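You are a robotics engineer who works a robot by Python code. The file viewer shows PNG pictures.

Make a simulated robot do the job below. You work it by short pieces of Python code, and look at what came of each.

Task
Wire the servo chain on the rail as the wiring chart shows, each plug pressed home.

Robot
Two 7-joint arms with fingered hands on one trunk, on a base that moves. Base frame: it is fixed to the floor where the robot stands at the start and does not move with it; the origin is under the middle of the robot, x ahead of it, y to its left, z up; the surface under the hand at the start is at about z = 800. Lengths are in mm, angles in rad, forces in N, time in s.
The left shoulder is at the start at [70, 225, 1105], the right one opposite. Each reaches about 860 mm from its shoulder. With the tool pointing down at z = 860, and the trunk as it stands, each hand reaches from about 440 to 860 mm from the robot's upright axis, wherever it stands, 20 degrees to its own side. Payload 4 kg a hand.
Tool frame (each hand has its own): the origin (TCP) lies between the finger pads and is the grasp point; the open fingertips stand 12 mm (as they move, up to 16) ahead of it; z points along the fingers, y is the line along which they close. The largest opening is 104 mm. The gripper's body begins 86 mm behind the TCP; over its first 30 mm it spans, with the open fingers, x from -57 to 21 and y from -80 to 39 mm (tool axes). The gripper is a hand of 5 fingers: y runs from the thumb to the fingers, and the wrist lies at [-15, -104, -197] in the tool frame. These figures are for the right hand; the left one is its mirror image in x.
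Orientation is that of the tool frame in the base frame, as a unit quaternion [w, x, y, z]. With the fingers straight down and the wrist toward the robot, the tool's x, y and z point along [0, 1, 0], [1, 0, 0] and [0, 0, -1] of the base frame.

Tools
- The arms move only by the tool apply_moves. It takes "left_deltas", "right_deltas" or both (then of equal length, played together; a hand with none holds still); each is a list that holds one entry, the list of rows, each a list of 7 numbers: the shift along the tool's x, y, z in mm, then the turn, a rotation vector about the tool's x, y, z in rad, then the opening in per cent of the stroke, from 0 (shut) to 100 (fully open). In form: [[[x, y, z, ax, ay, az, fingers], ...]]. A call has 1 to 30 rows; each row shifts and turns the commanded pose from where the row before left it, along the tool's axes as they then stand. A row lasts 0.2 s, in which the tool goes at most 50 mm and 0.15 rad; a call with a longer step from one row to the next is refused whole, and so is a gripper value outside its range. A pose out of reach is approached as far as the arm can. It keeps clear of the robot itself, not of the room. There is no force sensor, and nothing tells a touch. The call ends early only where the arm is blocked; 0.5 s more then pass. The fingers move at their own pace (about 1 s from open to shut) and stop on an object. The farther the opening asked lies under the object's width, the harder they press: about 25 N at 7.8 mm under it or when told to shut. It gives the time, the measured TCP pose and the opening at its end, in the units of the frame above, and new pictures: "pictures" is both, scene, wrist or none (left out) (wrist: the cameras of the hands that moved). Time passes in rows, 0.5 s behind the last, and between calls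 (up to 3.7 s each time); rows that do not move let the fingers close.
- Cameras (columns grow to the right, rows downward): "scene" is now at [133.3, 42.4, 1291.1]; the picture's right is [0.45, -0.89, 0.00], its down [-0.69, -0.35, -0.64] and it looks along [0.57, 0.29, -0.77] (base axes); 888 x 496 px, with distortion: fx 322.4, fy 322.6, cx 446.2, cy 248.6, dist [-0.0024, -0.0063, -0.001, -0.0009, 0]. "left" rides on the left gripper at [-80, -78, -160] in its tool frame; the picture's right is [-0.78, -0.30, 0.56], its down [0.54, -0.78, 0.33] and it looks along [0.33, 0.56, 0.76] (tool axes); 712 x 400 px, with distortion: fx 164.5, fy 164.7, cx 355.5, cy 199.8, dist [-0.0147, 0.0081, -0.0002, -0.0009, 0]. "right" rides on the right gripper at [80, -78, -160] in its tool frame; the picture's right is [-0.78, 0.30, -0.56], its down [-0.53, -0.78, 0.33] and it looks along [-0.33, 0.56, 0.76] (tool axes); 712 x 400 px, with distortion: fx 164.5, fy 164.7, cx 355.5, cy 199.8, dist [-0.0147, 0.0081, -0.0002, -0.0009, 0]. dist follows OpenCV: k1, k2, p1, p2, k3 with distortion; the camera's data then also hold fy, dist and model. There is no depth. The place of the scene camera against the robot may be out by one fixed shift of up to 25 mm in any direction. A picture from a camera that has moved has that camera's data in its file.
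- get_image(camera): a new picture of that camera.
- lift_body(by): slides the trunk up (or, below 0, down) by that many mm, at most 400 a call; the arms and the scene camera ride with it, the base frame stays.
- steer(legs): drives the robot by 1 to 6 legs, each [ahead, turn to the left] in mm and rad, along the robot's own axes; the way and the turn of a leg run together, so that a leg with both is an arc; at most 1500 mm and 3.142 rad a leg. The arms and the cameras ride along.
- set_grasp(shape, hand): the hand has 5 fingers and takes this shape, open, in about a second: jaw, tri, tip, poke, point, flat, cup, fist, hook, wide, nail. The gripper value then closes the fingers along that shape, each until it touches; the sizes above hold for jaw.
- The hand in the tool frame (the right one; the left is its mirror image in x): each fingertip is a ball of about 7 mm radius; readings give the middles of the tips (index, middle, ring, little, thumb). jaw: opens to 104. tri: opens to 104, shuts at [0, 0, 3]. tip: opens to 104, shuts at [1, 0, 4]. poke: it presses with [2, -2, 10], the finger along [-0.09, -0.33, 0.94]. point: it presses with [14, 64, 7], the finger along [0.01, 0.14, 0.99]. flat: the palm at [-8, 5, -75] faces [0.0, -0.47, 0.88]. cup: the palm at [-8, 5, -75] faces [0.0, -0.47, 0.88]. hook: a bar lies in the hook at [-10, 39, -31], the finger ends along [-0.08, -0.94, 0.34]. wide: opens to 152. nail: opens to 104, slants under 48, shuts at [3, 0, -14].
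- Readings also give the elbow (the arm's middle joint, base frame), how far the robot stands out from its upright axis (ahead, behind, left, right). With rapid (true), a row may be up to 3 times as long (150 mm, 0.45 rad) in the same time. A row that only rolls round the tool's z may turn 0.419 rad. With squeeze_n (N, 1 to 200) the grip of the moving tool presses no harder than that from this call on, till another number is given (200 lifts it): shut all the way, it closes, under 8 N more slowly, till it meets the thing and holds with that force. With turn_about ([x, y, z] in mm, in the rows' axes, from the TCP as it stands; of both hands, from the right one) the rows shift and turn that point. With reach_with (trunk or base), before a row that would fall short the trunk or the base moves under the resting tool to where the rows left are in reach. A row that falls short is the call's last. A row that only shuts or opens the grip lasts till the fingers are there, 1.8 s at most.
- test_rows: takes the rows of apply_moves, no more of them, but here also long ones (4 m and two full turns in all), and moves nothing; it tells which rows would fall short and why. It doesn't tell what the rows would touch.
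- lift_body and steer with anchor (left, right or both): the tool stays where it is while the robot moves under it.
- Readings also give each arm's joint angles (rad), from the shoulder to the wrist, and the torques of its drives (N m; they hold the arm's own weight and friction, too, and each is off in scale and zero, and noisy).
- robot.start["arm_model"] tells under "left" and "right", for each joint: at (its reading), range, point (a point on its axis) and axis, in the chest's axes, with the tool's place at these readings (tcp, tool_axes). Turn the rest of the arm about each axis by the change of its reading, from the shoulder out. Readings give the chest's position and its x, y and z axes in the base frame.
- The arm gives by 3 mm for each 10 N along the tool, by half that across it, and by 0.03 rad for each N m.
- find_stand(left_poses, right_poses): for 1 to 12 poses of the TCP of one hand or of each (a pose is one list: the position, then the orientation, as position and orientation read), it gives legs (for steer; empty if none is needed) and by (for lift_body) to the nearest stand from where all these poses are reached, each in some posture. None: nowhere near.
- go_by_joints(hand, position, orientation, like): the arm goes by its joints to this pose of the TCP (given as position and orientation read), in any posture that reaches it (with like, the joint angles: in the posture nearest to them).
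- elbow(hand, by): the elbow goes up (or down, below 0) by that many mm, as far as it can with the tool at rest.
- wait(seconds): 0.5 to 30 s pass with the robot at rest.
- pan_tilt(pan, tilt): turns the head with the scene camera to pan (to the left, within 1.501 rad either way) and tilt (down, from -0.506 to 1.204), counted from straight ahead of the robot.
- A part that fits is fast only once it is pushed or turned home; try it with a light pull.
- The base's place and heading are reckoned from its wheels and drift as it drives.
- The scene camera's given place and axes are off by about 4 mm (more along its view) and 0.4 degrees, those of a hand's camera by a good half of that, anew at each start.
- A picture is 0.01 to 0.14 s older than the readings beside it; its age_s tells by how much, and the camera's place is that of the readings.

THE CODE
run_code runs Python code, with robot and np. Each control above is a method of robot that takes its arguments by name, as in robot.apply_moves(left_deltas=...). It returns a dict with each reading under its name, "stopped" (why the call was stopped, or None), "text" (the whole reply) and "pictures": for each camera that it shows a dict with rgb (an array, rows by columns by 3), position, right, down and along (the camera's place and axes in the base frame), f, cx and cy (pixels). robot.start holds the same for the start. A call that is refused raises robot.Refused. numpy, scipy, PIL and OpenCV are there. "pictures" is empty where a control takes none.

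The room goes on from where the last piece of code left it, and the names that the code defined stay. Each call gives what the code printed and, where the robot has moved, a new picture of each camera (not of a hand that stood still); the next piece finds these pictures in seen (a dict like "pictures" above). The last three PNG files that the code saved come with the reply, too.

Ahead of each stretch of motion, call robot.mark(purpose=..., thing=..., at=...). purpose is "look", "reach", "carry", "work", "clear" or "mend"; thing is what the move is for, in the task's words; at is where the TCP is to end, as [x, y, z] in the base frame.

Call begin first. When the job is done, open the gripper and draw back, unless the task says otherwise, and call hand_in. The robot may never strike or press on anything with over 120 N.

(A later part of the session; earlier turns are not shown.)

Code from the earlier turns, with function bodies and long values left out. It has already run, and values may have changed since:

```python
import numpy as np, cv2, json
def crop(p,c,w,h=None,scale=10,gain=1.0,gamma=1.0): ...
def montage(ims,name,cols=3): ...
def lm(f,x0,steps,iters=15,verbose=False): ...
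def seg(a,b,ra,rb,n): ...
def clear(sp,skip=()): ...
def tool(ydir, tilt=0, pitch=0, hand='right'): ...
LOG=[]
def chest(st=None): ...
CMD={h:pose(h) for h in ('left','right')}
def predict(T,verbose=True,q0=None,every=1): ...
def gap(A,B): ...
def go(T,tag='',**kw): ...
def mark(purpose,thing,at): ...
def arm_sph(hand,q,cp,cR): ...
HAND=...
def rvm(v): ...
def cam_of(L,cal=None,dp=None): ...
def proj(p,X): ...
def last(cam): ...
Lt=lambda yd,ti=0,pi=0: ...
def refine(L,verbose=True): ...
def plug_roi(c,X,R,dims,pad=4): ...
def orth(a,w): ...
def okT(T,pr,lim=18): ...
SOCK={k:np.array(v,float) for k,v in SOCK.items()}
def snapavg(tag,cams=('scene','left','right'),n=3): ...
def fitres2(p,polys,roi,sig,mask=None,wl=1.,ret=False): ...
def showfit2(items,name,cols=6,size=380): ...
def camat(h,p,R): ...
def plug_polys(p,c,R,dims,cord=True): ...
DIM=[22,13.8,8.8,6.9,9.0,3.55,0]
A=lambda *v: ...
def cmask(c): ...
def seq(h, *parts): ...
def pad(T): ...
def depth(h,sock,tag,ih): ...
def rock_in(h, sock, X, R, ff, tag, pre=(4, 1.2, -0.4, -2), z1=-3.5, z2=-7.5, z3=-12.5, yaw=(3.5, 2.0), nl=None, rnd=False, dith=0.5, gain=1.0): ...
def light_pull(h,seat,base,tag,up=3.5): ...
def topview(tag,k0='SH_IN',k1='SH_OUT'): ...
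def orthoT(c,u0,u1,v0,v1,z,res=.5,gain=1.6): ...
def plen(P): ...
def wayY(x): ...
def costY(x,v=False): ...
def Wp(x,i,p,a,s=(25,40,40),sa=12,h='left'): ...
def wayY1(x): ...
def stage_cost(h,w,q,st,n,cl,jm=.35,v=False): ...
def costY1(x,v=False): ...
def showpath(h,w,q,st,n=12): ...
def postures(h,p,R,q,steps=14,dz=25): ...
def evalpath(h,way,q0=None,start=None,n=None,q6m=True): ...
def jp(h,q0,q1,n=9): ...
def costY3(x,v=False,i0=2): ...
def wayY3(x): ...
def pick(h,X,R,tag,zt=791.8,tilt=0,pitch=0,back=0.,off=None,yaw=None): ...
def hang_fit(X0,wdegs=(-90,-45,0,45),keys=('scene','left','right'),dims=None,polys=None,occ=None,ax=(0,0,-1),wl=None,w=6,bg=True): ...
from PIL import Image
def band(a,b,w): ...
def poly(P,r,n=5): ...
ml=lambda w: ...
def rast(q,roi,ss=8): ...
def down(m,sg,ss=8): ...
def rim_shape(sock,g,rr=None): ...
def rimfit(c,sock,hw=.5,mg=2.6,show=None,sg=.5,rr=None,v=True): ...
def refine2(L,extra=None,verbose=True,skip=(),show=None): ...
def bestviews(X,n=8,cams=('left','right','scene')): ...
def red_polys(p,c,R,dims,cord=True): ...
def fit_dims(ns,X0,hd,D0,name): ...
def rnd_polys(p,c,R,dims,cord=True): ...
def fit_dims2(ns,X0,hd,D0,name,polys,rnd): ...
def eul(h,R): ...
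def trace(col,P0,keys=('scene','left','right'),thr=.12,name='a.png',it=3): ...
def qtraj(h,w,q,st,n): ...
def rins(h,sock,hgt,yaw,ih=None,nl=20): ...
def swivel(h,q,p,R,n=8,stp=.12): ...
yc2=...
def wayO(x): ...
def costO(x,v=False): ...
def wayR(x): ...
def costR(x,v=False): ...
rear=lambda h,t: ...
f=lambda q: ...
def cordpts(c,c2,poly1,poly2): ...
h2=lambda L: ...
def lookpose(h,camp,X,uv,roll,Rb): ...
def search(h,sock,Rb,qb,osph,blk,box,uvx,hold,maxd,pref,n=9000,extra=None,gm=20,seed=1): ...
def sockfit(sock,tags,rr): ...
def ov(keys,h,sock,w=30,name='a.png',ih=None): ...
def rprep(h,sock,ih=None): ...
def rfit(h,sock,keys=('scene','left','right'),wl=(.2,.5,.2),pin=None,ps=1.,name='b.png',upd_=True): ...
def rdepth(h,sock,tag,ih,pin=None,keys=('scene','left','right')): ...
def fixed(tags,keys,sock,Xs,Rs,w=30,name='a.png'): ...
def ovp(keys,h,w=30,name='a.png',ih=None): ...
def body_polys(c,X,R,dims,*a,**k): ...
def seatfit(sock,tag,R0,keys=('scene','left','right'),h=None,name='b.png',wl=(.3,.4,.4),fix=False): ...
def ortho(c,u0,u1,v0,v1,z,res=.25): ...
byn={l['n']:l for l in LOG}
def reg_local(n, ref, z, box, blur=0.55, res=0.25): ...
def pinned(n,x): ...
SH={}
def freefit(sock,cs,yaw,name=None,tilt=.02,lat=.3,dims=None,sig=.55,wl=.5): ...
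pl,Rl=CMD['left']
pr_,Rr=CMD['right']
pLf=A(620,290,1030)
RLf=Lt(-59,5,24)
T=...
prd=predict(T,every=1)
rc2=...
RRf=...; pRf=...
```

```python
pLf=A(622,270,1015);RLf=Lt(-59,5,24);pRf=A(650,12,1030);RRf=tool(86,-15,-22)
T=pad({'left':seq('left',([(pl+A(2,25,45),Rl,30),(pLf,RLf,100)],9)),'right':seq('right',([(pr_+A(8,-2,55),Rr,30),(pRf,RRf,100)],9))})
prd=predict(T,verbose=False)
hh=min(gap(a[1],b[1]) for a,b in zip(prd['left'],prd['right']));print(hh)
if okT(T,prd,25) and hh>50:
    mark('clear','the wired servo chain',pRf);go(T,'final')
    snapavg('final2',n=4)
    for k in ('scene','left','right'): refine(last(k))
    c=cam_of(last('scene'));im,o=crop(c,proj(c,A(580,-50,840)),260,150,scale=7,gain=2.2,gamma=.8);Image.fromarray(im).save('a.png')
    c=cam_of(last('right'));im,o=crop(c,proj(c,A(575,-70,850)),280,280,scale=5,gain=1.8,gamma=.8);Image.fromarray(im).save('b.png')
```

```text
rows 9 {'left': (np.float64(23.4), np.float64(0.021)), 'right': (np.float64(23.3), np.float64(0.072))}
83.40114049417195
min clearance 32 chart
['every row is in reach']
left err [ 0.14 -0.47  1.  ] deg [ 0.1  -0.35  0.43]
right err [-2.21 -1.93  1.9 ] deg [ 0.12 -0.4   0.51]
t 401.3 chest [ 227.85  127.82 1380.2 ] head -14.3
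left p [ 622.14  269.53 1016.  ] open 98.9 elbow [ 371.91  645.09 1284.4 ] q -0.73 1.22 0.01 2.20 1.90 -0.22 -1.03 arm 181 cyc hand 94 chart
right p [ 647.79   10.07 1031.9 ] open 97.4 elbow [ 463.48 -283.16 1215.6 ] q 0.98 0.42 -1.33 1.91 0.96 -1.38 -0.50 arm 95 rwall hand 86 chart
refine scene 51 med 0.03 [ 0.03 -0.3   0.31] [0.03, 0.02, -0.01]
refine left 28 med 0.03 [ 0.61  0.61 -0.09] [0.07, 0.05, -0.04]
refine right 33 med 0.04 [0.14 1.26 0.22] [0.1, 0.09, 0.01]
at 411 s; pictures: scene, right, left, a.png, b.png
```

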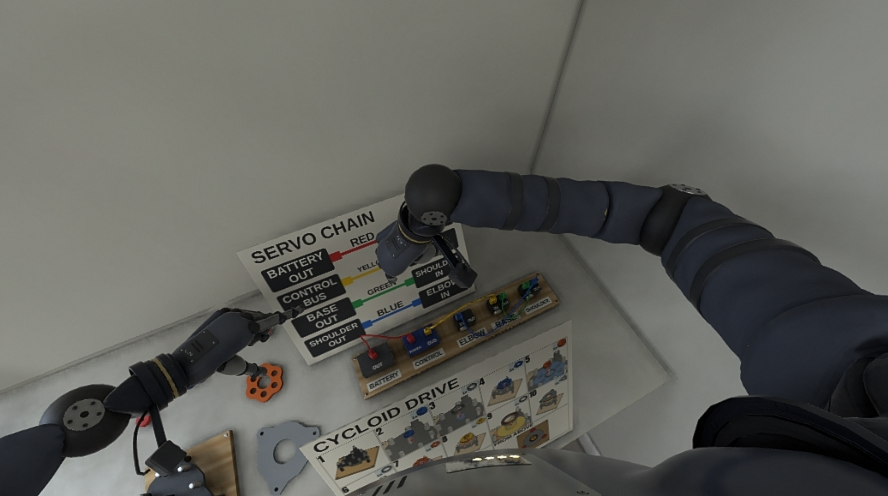

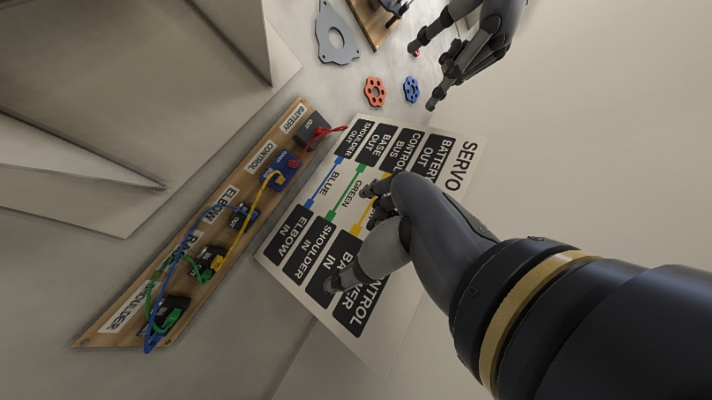

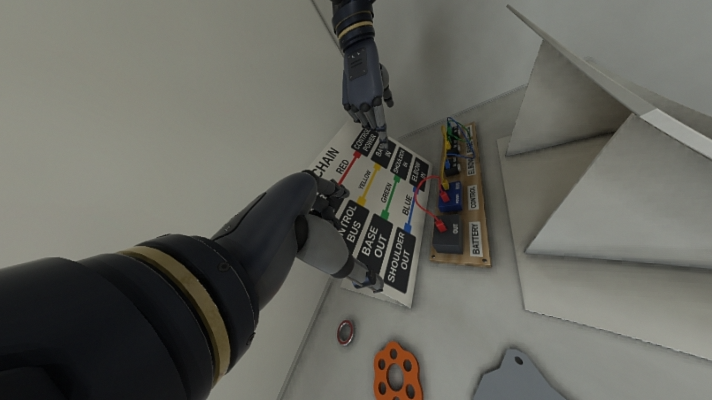

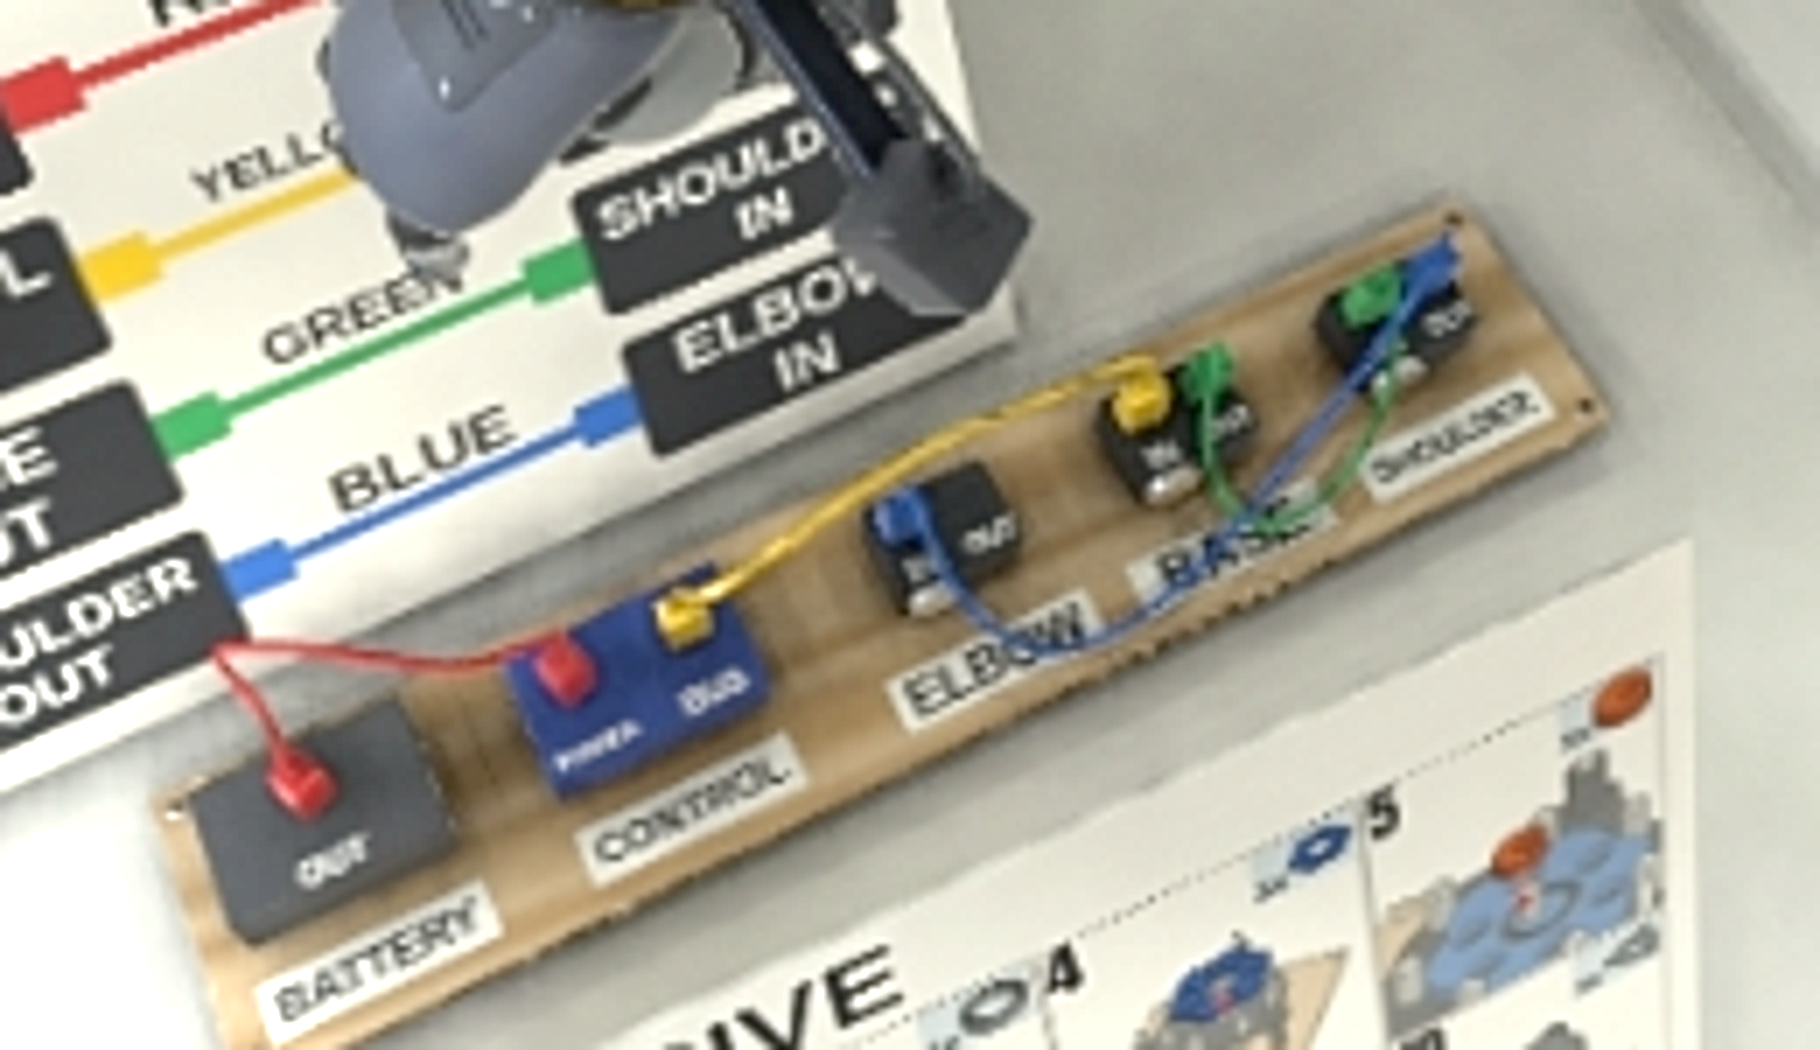

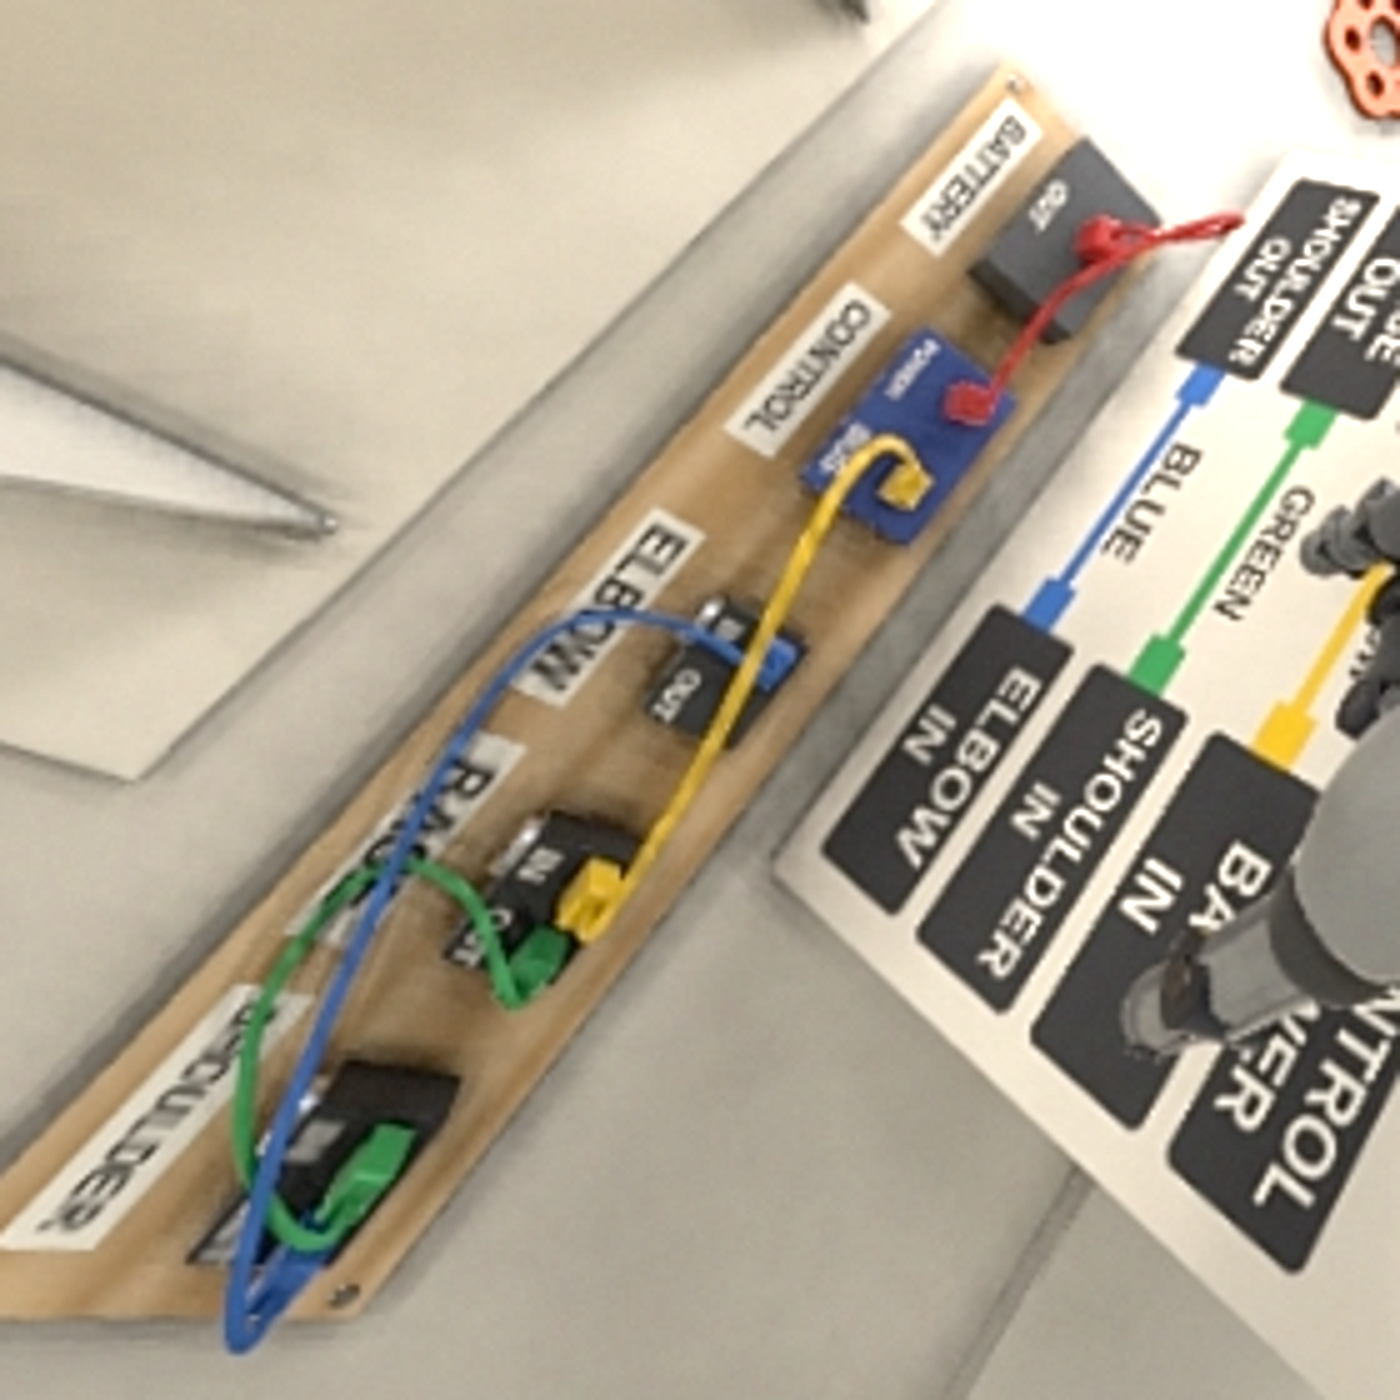

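```python
ims=[];R0=orth([0,0,-1],[0,1,0])
for k,w in (('right',30),('scene',20)):
    c=cam_of(last(k))
    for s in ('BUS','ELB_IN','BASE_IN','BASE_OUT','SH_IN','SH_OUT'):
        X=SOCK[s]+[0,0,11];ww=w if not(k=='right' and s.startswith('SH')) else 42;sc=420//ww;im,o=crop(c,proj(c,X),ww,ww,scale=sc,gain=2.6,gamma=.8);f=lambda q:((proj(c,q)-o+.5)*sc*16).astype(np.int32)
        for l,q in plug_polys(c,X,R0,DIM,False):
            if l<7: cv2.polylines(im,[cv2.convexHull(f(q))],True,(255,0,255),1,cv2.LINE_AA,4)
        im=cv2.resize(im,(420,420));cv2.putText(im,s,(4,20),0,.6,(255,255,255),1);ims.append(im)
montage(ims,'a.png',4)
sc_=[l for l in LOG if l['cam']=='scene'];print([(l['n'],l['tag']) for l in sc_[:8]])
a=ortho(cam_of(LOG[11]),330,860,-350,720,800,1.);b=ortho(cam_of(last('scene')),330,860,-350,720,800,1.);c_=ortho(cam_of(byn[435]),330,860,-350,720,800,1.)
print(LOG[11]['cam'],LOG[11]['tag'])
montage([(np.clip(i/255*1.7,0,1)**.8*255).astype(np.uint8) for i in (a,b,c_)],'b.png',1)
```

```text
[(0, 'start'), (3, 'lifted'), (6, 'turned'), (10, 'stand'), (11, 'stand'), (14, 'g1'), (18, 'g2'), (21, 'g5')]
scene stand
at 411 s; pictures: a.png, b.png
```

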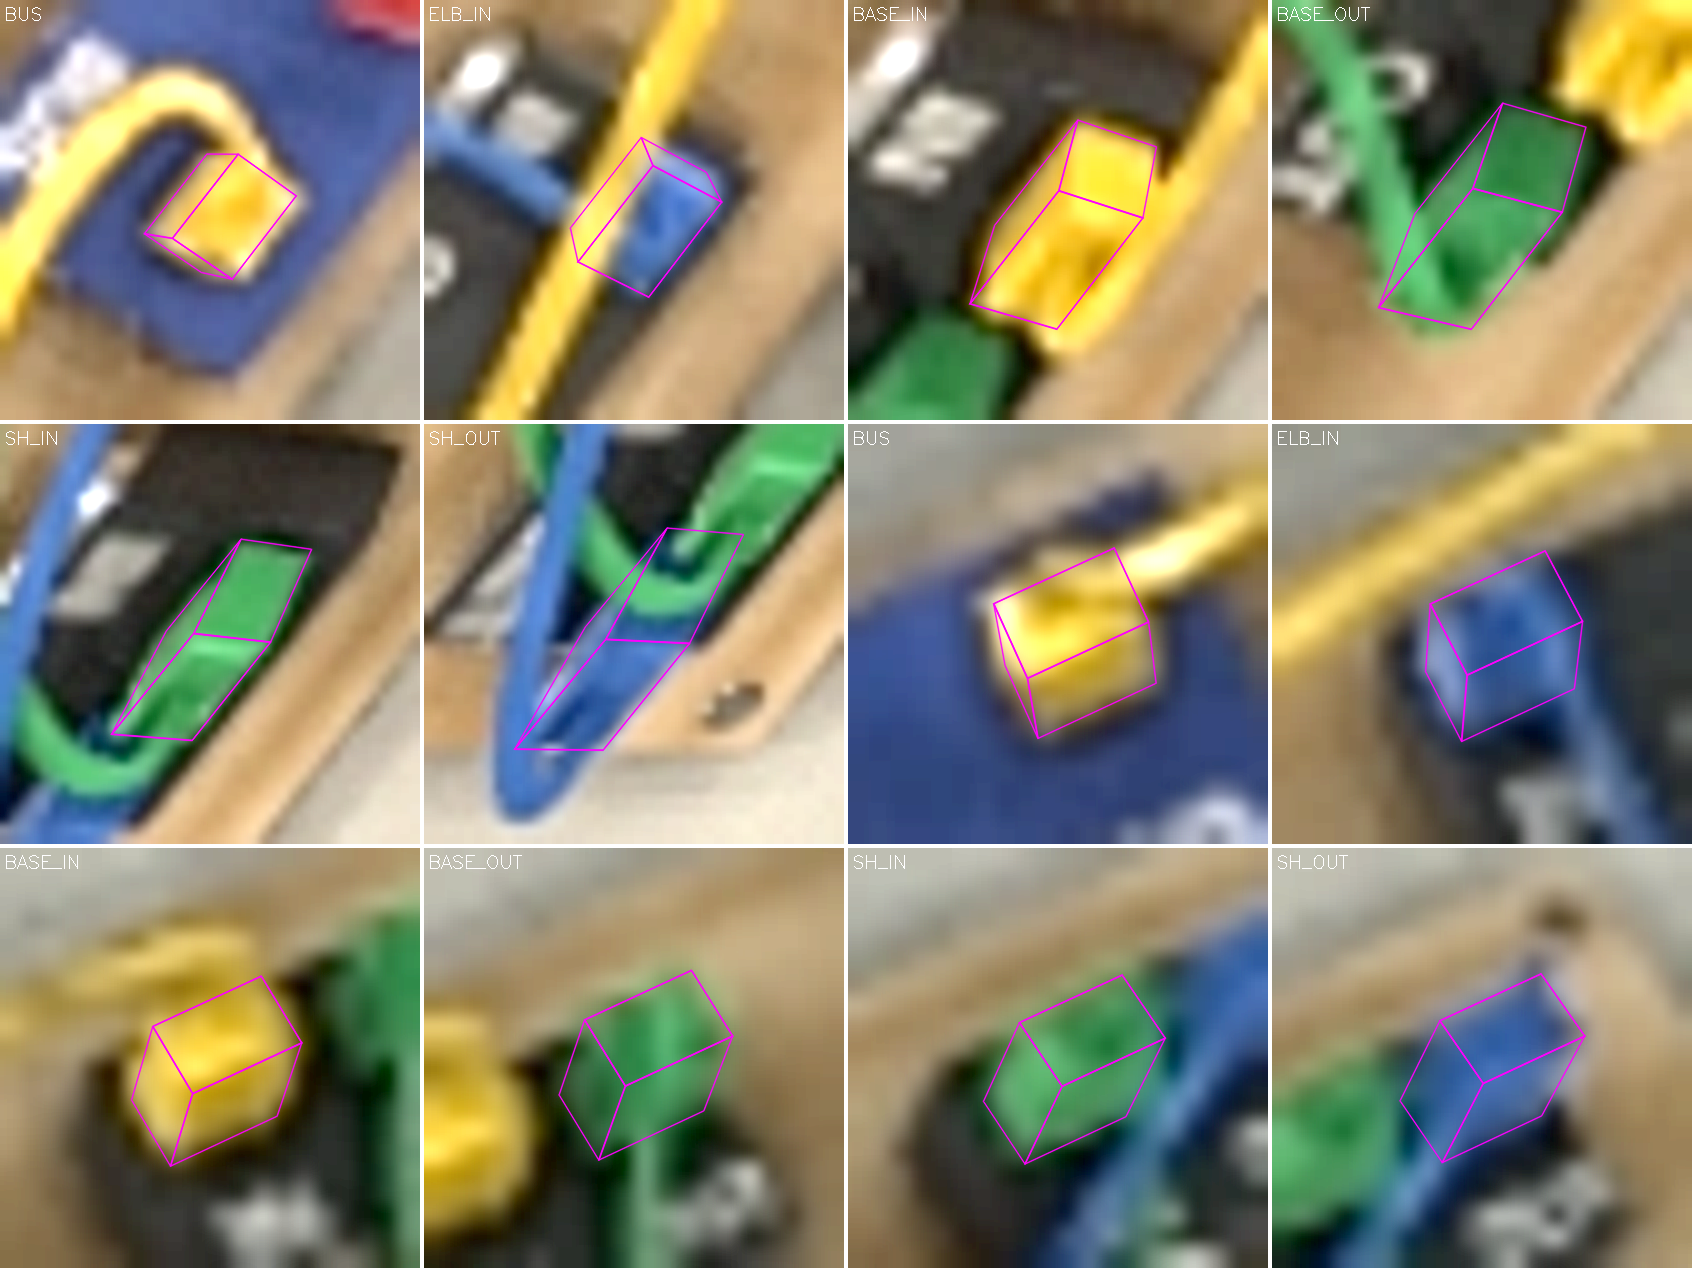

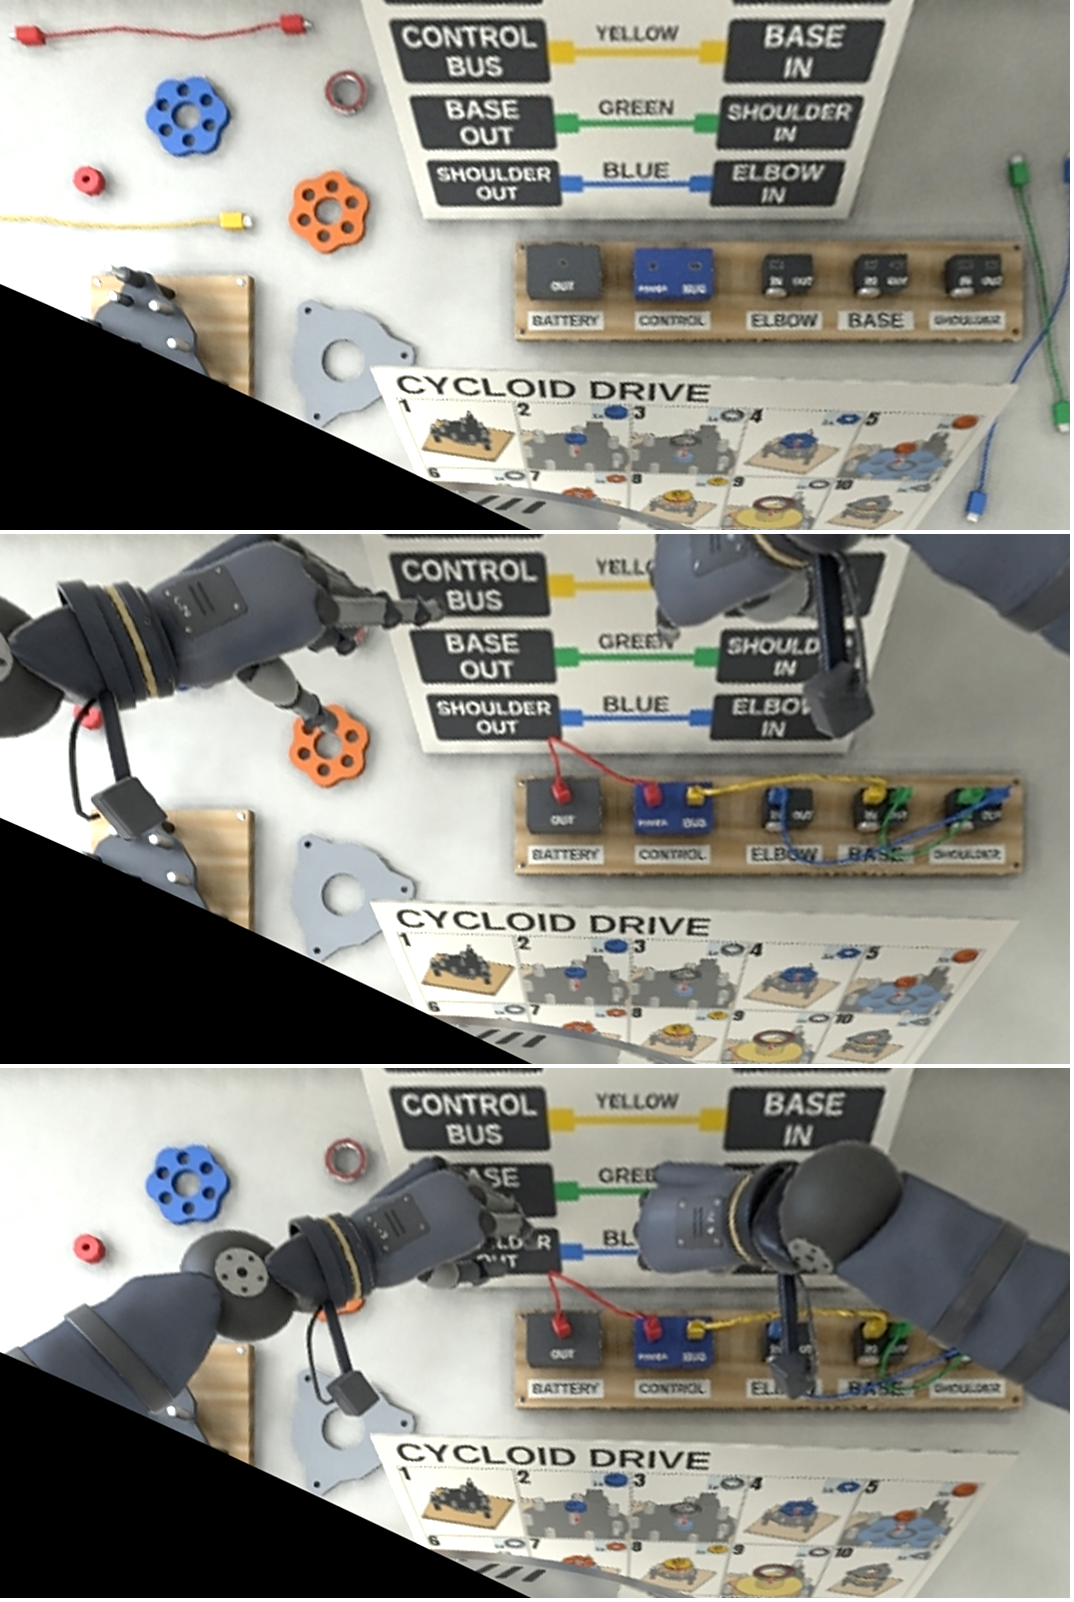

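Request:
hand_in()

```text
Handed in.
```

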